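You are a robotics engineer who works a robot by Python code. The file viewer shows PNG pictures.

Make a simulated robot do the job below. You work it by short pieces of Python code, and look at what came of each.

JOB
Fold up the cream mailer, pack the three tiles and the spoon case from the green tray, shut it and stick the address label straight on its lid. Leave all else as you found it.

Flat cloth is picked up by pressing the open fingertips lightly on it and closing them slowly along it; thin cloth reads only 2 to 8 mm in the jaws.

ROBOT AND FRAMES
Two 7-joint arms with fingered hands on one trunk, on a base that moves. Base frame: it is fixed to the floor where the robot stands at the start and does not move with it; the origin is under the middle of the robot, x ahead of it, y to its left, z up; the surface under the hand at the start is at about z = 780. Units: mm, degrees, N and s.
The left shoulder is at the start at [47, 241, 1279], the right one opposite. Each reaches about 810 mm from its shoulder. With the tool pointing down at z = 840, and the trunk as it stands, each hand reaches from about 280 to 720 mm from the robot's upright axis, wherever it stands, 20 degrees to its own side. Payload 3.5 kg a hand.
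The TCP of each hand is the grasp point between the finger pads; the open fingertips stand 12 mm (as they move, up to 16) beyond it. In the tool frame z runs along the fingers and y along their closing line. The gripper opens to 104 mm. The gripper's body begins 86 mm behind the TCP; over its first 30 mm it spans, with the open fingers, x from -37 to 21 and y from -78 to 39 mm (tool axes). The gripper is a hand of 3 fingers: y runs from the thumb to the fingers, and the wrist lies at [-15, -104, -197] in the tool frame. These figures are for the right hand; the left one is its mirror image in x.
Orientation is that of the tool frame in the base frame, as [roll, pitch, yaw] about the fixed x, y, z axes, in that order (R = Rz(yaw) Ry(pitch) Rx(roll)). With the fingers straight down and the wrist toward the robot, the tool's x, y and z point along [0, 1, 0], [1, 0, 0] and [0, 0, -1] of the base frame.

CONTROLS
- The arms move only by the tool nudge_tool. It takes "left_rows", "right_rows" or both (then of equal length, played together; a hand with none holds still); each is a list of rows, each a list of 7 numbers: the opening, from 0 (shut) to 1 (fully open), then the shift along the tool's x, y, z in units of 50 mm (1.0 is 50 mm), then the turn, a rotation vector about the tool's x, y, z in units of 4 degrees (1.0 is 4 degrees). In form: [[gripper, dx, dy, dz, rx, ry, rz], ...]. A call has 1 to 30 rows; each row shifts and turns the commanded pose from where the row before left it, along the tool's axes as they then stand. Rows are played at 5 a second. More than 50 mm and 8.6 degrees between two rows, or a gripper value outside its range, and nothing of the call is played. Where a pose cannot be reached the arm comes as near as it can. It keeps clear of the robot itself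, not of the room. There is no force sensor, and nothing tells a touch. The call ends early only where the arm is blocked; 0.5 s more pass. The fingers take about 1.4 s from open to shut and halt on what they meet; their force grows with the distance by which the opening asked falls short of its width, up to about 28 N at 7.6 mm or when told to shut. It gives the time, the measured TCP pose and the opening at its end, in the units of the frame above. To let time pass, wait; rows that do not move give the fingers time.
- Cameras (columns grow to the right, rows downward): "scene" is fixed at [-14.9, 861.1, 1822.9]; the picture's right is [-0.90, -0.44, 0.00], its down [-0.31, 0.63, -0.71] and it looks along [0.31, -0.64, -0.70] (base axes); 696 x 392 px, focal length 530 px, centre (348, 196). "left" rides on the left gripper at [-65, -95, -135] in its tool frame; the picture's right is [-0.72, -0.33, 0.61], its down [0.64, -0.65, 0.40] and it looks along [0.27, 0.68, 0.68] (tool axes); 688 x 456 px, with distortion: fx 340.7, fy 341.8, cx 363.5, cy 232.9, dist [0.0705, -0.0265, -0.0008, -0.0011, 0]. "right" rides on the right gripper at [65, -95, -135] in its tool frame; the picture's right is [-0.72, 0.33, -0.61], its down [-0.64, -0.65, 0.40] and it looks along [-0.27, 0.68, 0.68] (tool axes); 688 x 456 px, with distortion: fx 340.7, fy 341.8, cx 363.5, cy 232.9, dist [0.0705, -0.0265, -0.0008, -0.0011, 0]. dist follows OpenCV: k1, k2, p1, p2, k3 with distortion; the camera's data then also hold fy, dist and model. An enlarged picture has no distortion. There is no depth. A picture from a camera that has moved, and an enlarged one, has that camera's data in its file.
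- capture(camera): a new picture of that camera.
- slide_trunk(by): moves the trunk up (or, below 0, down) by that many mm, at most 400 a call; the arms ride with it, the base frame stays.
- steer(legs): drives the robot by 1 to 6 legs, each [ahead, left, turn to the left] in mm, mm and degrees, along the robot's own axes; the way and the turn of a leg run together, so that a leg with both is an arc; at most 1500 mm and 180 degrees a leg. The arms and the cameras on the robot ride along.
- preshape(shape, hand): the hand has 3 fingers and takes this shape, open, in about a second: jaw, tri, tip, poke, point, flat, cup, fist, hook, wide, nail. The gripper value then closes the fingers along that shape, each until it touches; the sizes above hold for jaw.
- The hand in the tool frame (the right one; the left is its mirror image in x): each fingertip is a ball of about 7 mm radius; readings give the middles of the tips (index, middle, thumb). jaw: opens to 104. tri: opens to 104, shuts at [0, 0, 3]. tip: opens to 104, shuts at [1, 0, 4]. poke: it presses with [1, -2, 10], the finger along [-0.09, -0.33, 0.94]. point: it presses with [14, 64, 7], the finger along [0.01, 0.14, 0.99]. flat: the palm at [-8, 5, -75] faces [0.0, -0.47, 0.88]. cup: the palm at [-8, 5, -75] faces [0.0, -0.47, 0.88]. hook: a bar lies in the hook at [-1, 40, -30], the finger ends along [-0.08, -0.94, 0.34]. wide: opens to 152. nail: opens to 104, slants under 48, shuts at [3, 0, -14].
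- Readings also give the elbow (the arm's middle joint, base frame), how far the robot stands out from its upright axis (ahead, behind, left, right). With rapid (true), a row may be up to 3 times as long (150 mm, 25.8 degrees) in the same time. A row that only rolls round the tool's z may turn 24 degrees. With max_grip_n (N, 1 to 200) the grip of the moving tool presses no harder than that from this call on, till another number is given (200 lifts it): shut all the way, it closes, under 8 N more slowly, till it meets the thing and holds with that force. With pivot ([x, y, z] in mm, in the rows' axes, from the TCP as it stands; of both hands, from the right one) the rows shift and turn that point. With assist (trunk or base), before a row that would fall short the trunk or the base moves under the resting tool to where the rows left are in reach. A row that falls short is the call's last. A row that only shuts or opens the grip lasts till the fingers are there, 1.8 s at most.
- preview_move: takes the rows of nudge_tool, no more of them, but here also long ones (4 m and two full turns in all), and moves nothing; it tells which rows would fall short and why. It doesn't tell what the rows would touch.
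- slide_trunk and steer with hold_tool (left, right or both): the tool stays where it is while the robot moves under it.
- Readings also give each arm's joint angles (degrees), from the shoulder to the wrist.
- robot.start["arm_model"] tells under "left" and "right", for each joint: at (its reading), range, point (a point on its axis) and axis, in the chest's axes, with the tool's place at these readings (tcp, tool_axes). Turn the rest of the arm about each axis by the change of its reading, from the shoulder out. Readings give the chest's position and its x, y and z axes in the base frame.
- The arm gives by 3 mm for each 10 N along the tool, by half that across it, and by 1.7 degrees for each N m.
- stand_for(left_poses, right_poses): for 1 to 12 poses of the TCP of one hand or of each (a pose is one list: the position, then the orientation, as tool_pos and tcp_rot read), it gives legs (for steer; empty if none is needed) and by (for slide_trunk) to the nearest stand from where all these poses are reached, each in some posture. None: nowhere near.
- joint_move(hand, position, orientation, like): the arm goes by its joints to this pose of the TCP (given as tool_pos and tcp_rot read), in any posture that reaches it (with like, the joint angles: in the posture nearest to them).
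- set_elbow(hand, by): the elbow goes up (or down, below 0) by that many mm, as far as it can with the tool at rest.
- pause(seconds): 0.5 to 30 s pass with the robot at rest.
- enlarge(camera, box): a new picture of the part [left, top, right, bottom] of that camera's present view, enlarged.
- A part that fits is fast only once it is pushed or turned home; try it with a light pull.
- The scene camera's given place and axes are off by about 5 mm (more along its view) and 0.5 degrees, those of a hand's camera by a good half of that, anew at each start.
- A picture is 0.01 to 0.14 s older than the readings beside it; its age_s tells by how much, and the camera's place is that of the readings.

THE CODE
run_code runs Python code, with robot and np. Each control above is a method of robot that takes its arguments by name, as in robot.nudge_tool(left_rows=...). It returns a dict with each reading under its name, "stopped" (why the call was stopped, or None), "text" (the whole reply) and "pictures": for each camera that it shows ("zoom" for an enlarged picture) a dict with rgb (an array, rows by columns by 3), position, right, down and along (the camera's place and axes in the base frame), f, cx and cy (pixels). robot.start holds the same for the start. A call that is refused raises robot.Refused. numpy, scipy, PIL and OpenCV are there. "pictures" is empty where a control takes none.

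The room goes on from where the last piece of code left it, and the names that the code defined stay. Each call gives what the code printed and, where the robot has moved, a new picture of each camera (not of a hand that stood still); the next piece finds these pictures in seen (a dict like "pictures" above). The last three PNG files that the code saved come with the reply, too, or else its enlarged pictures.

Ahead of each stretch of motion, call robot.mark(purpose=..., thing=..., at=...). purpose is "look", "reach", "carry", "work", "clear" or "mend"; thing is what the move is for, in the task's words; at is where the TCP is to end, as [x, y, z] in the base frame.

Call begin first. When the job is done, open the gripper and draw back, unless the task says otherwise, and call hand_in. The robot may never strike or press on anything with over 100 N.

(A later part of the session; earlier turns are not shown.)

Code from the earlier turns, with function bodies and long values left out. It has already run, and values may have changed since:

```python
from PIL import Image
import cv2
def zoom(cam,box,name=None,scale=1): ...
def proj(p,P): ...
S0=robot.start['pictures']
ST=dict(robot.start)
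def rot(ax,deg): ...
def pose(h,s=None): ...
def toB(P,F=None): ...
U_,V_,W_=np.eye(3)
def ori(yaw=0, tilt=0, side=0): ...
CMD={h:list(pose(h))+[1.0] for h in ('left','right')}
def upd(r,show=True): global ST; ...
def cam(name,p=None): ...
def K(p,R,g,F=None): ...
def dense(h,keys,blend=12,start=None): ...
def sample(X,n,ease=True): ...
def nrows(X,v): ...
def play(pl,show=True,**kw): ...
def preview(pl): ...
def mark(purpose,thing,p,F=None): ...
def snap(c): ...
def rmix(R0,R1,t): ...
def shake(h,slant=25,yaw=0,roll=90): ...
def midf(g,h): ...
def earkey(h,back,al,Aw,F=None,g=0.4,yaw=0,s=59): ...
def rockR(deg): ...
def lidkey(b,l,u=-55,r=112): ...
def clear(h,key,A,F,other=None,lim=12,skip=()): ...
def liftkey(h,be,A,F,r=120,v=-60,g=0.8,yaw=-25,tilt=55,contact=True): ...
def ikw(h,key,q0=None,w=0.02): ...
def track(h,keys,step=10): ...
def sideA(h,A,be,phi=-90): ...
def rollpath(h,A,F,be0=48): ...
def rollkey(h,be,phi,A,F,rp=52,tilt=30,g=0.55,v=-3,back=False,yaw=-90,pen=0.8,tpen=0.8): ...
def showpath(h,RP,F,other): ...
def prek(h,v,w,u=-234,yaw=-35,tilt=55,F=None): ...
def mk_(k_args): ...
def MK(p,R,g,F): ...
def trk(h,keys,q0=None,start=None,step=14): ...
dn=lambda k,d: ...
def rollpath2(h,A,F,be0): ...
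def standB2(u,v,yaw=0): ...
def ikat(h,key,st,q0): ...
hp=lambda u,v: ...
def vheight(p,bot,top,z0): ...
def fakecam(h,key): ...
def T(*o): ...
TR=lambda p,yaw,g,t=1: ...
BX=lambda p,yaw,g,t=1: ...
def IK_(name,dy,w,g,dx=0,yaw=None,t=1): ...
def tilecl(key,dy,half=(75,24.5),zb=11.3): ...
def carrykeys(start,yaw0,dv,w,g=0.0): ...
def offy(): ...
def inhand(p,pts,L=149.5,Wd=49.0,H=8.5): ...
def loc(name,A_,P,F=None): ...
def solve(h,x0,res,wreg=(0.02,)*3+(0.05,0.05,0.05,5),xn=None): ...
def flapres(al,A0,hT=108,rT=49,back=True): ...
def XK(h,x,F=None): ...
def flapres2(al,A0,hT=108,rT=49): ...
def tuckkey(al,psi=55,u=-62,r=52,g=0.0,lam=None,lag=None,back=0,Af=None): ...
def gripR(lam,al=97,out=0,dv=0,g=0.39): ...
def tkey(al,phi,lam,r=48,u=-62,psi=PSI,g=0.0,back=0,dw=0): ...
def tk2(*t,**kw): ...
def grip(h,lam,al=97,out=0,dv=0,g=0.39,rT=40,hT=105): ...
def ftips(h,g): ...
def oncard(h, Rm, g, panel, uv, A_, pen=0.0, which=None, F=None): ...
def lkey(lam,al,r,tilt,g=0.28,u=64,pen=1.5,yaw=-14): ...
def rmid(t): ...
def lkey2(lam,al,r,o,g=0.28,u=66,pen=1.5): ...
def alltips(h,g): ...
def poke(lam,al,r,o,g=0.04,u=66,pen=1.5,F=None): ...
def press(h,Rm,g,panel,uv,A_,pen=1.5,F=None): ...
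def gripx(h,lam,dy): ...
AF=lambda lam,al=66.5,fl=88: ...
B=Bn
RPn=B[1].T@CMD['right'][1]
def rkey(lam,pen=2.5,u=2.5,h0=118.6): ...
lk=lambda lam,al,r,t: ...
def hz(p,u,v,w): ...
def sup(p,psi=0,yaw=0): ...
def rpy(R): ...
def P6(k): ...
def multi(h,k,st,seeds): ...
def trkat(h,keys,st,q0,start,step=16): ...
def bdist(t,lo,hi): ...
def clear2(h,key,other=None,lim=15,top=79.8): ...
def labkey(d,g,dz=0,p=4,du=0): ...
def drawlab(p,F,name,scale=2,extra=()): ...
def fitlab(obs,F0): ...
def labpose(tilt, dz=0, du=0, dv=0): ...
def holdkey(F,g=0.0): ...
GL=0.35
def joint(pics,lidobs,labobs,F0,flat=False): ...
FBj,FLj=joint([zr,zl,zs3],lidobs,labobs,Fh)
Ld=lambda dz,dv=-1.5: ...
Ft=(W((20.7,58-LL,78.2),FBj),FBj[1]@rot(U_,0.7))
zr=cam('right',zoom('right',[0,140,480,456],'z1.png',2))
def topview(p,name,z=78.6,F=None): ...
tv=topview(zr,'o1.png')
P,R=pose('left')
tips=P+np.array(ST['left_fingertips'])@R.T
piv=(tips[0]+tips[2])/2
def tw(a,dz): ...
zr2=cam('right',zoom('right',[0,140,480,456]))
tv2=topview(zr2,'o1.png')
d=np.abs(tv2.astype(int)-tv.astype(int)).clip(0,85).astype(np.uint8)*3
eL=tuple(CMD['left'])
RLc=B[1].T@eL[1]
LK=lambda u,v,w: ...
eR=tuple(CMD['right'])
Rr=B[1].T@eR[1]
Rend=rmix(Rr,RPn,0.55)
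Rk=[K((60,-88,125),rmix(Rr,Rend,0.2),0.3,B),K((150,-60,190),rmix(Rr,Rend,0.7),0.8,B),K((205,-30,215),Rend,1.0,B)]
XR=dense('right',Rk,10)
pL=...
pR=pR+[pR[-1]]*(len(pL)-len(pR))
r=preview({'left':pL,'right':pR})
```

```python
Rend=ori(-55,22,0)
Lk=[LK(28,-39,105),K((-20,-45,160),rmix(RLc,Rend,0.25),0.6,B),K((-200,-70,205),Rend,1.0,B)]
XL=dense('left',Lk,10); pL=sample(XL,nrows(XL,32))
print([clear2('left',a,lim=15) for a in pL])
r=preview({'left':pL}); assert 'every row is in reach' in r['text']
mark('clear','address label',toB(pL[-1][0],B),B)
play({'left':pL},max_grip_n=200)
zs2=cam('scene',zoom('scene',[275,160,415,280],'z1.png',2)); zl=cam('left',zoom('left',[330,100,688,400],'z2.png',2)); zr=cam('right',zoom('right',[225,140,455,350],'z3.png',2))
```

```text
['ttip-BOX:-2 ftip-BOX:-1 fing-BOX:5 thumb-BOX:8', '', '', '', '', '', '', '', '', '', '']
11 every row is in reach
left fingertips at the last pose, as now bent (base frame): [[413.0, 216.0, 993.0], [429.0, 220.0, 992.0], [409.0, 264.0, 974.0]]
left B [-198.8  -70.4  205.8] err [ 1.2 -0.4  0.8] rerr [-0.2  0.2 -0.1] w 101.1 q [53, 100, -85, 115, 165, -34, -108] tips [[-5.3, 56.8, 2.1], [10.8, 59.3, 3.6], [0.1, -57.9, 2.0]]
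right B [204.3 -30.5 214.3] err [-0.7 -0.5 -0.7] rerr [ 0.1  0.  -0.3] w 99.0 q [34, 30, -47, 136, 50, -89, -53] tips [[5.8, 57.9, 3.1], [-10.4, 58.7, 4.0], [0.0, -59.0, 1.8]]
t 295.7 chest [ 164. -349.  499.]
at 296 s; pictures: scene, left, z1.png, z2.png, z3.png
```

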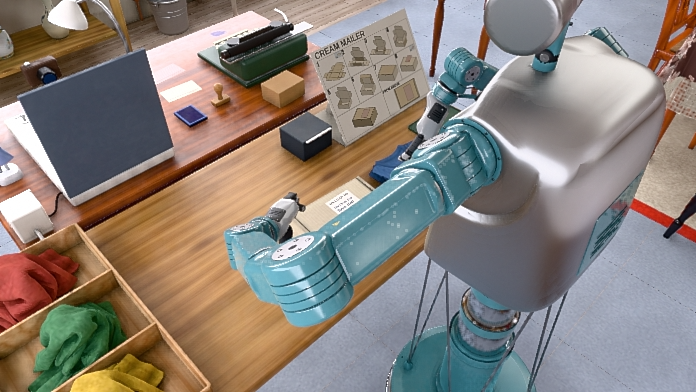

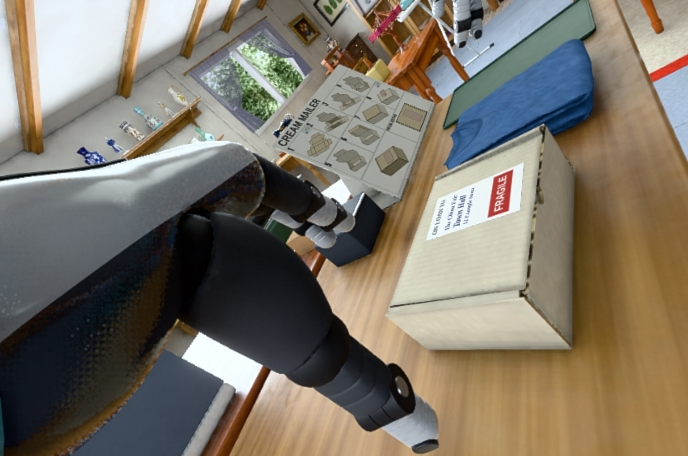

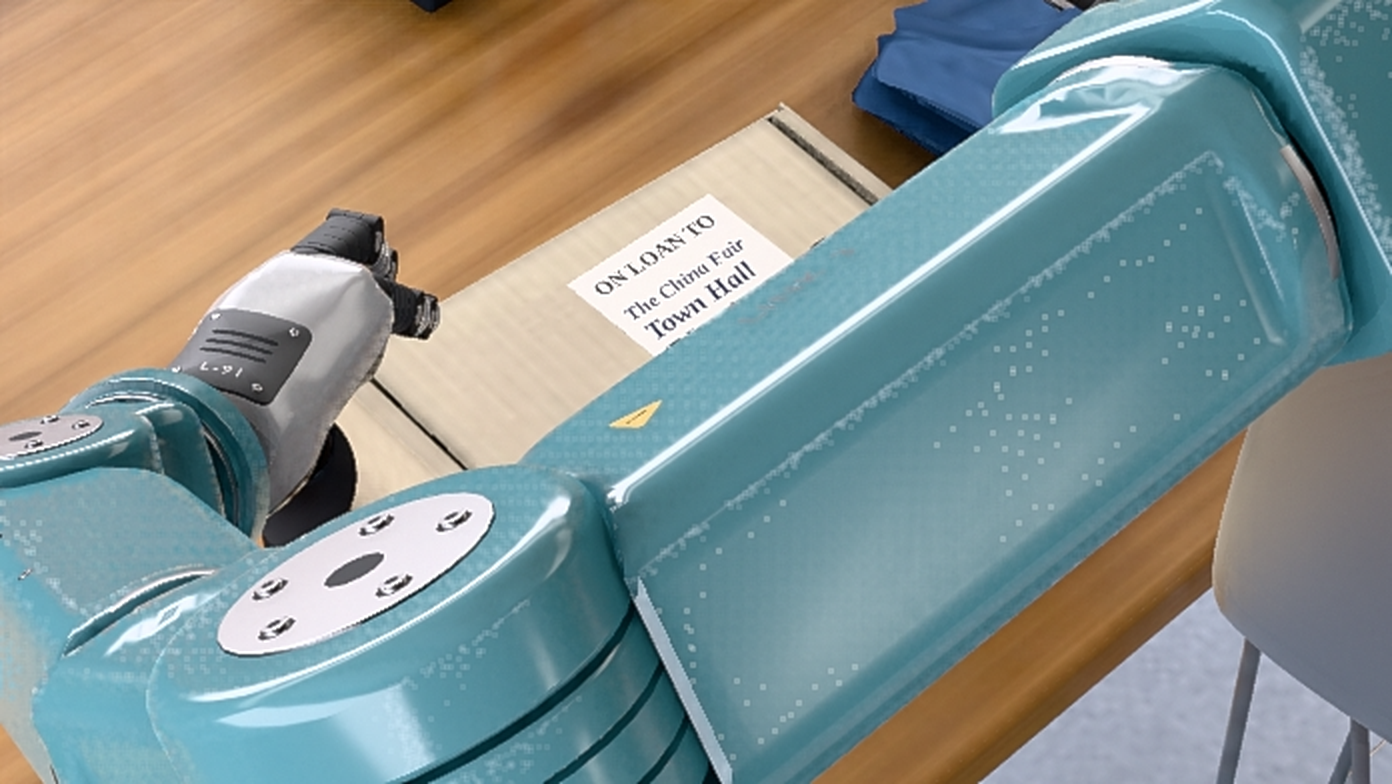

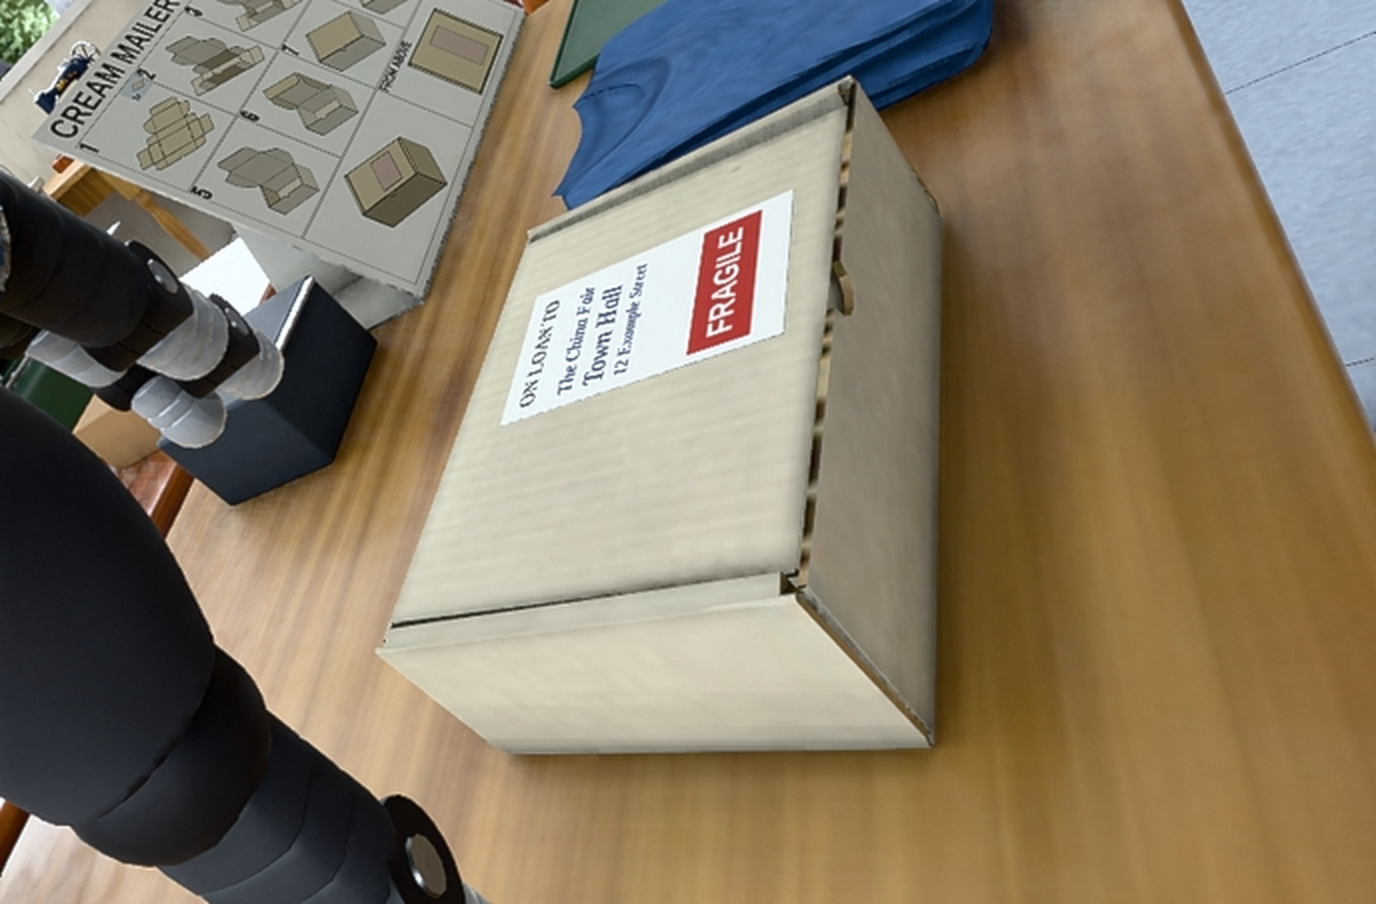

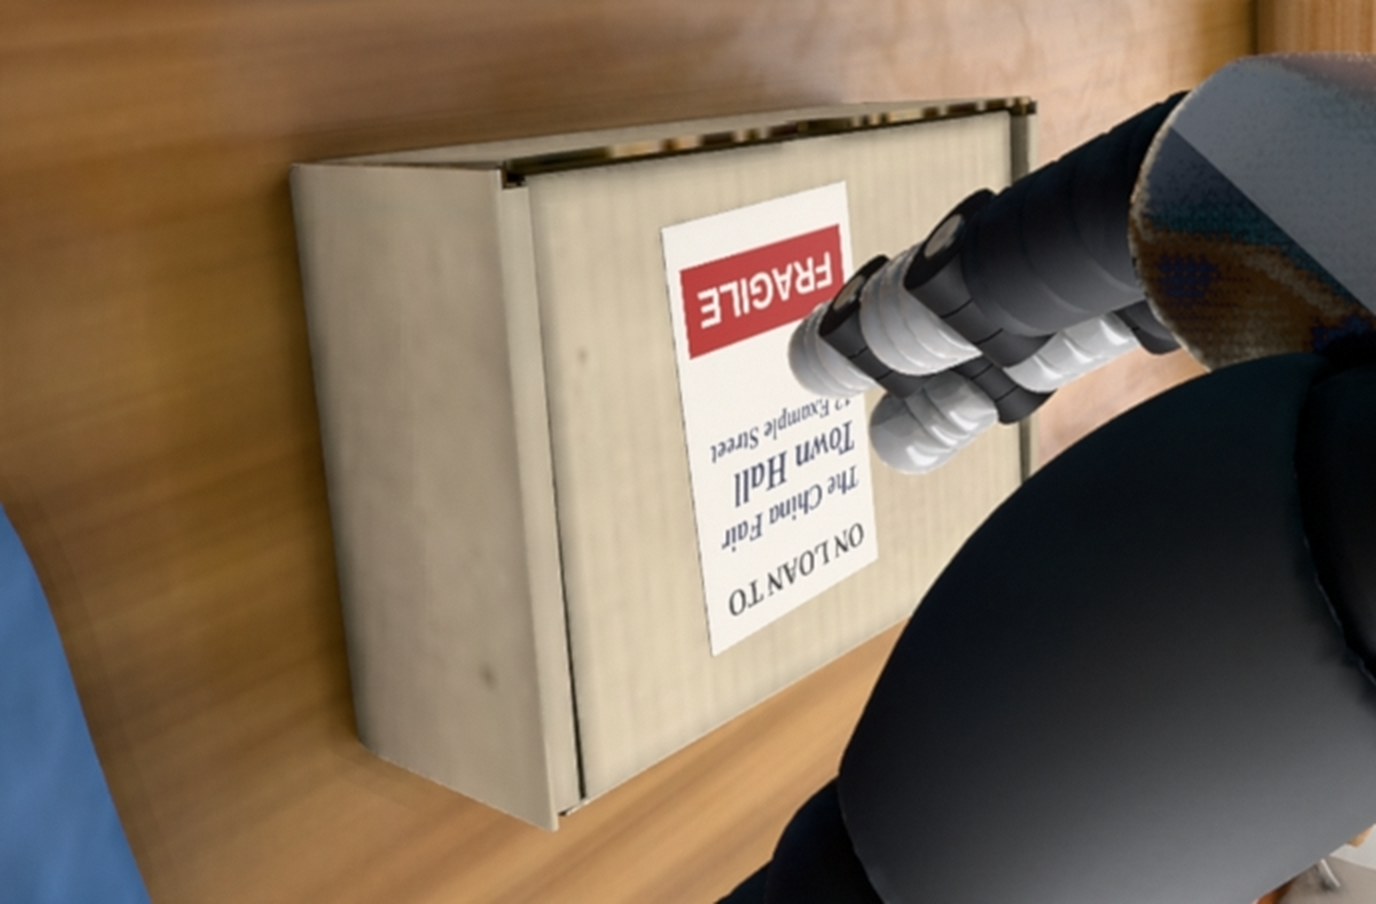

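```python
upd(robot.pause(seconds=3),False)
zl2=cam('left',zoom('left',[330,100,688,400]))
print('change over 3 s (mean abs):',np.abs(cv2.GaussianBlur(zl2['rgb'],(0,0),2).astype(int)-cv2.GaussianBlur(zl['rgb'],(0,0),2).astype(int)).mean().round(2))
topview(zl2,'o1.png',z=77)
lidobs=[(0,(-1,1),(391,624)),(0,(-1,-1),(790,571)),(0,(1,1),(529,244)),(1,(1,1),(584,799)),(1,(1,-1),(527,179)),(1,(-1,-1),(1009,112))]
labobs=[(0,'fl',(500,425)),(0,'fr',(537,297)),(0,'nr',(793,189)),(0,'nl',(783,334)),(1,'nr',(662,229)),(1,'nl',(846,181)),(1,'fr',(713,657)),(1,'fl',(878,558))]
FBe,FLe=joint([zl,zr],lidobs,labobs,Ft)
s0=(S0 if 'rgb' in S0 else S0['scene'])['rgb']; s1=snap('scene')['rgb']
Image.fromarray(np.vstack([s0,s1])).resize((1044,1176),Image.LANCZOS).save('o2.png')
```

```text
change over 3 s (mean abs): 7.64
box [-0.2  0.3 -1.2  0.1 -0.  -0.7] dims [ 0.1 -0.8] cams [[0.0, 0.2, 0.9, -0.0, -0.0, 0.1], [-0.0, -0.1, 1.3, 0.2, -0.2, -0.1]]
res [0.3 0.6 0.3 0.4 0.1 0.8 0.7 0.2 0.4 0.6 0.2 0.5 0.1 0.1]
{'nl': [-12.5, -59.8, 77.9], 'nr': [63.4, -55.9, 77.9], 'fr': [57.6, 57.6, 81.0], 'fl': [-18.3, 53.7, 81.0]}
label rpy in box [-0.02  1.55  2.92]
at 299 s; pictures: scene, o1.png, o2.png
```

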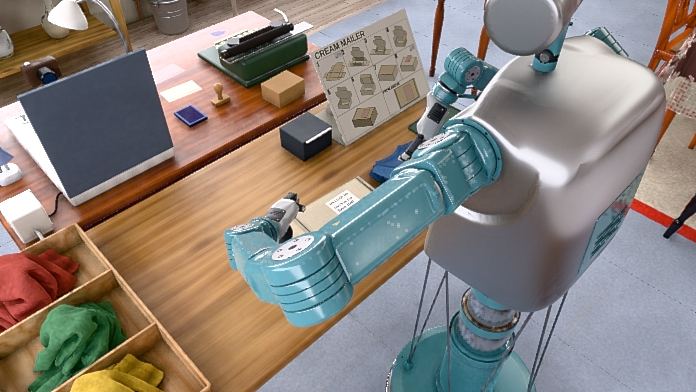

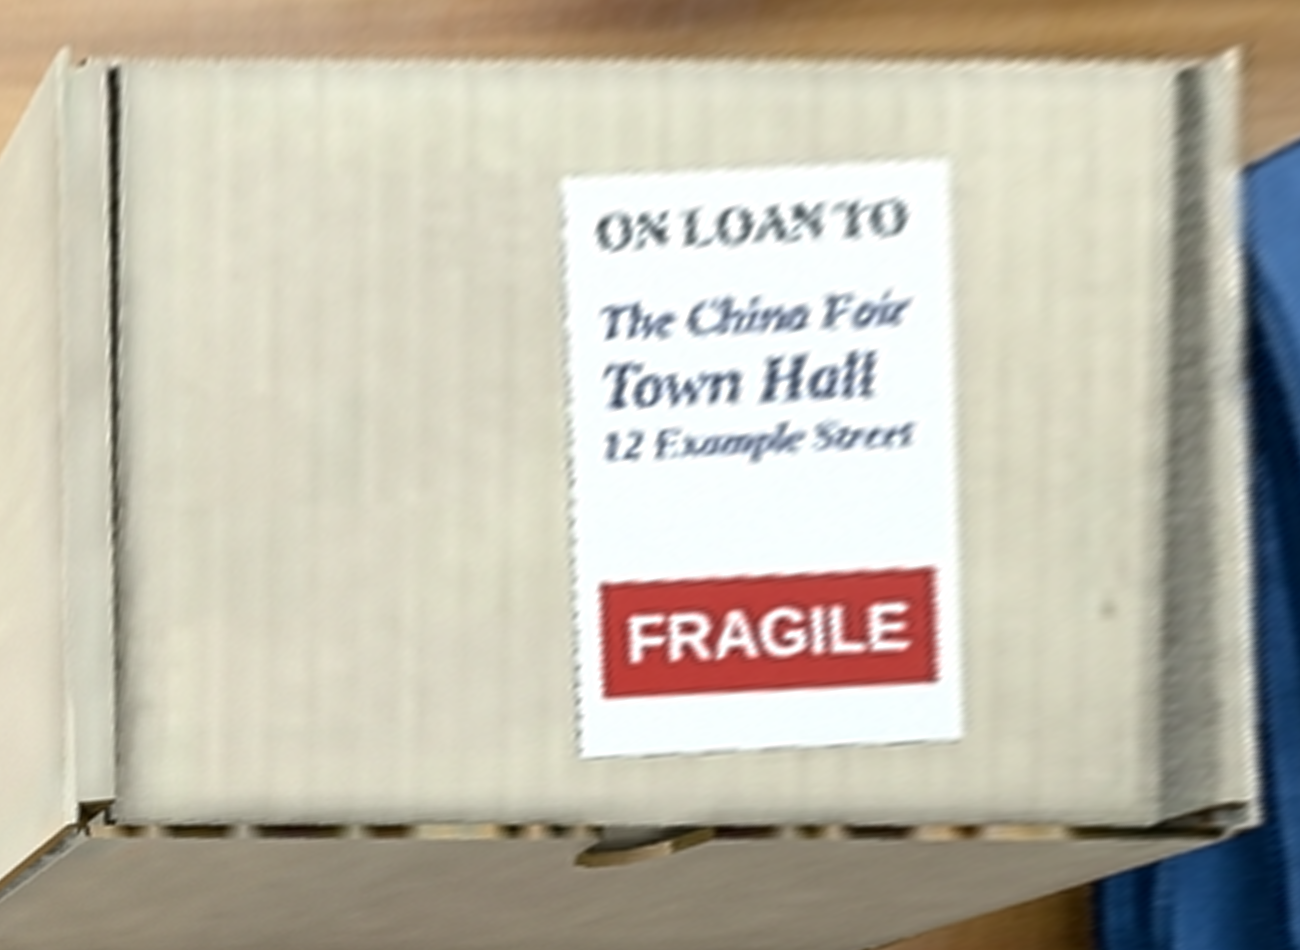

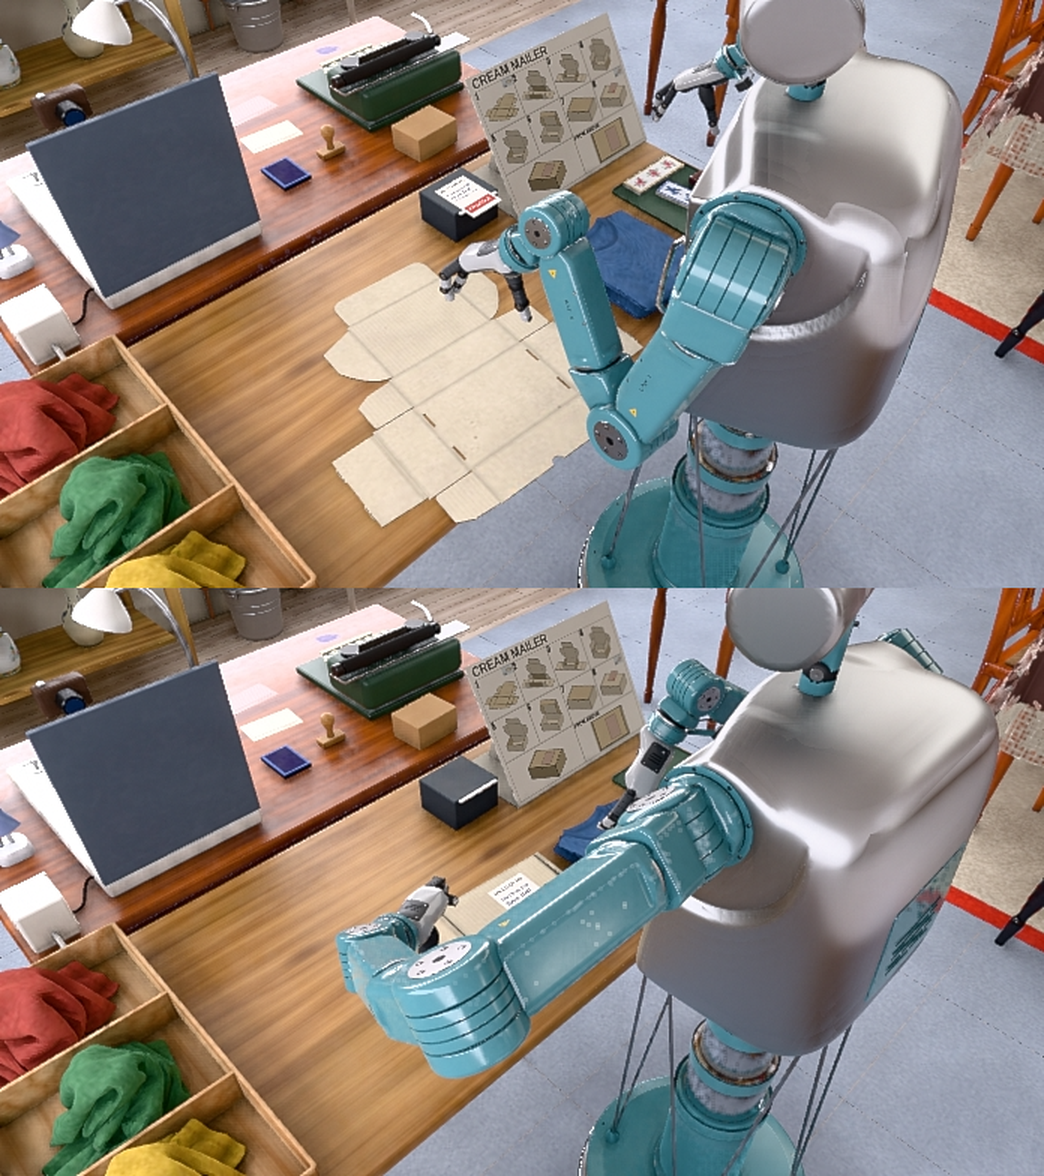

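```python
a=cv2.cvtColor(zl['rgb'],cv2.COLOR_RGB2GRAY).astype(np.float32); b=cv2.cvtColor(zl2['rgb'],cv2.COLOR_RGB2GRAY).astype(np.float32)
print('means',a.mean().round(1),b.mean().round(1))
for nm,(x0,y0,x1,y1) in dict(label=(245,90,410,215),front_edge=(380,150,450,310),dispenser=(90,135,195,255)).items():
    print(nm,np.round(cv2.phaseCorrelate(a[y0:y1,x0:x1].copy(),b[y0:y1,x0:x1].copy())[0],2))
Image.fromarray(np.hstack([zl['rgb'],zl2['rgb']])).save('o1.png')
```

```text
means 123.7 131.3
label [-0.6 -0.2]
front_edge [-0.71 -0.65]
dispenser [-0.21  0.01]
at 299 s; pictures: o1.png
```

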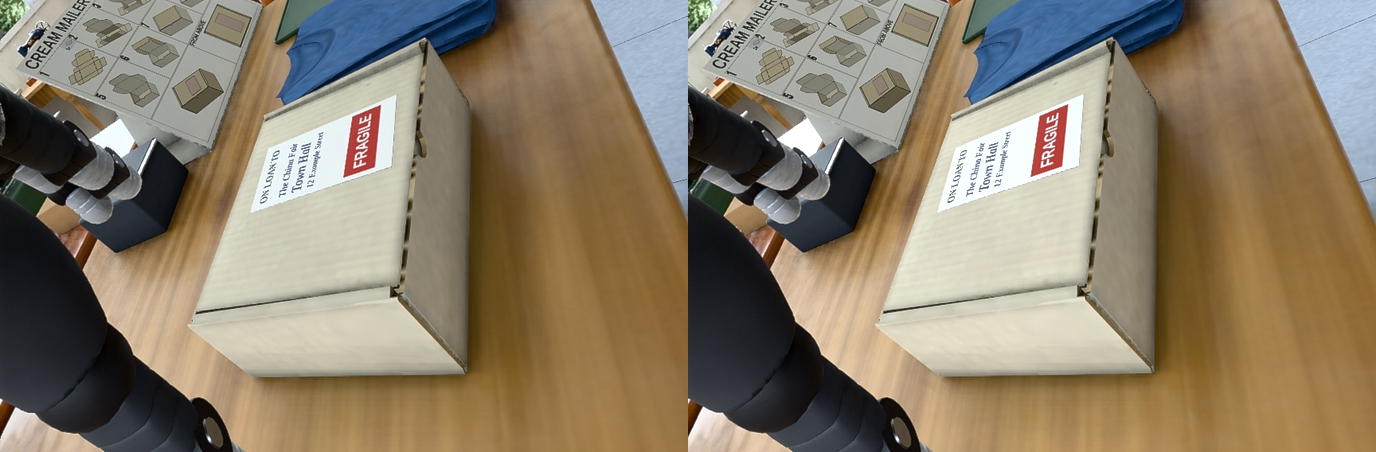

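Request:
hand_in()

```text
Handed in.
```

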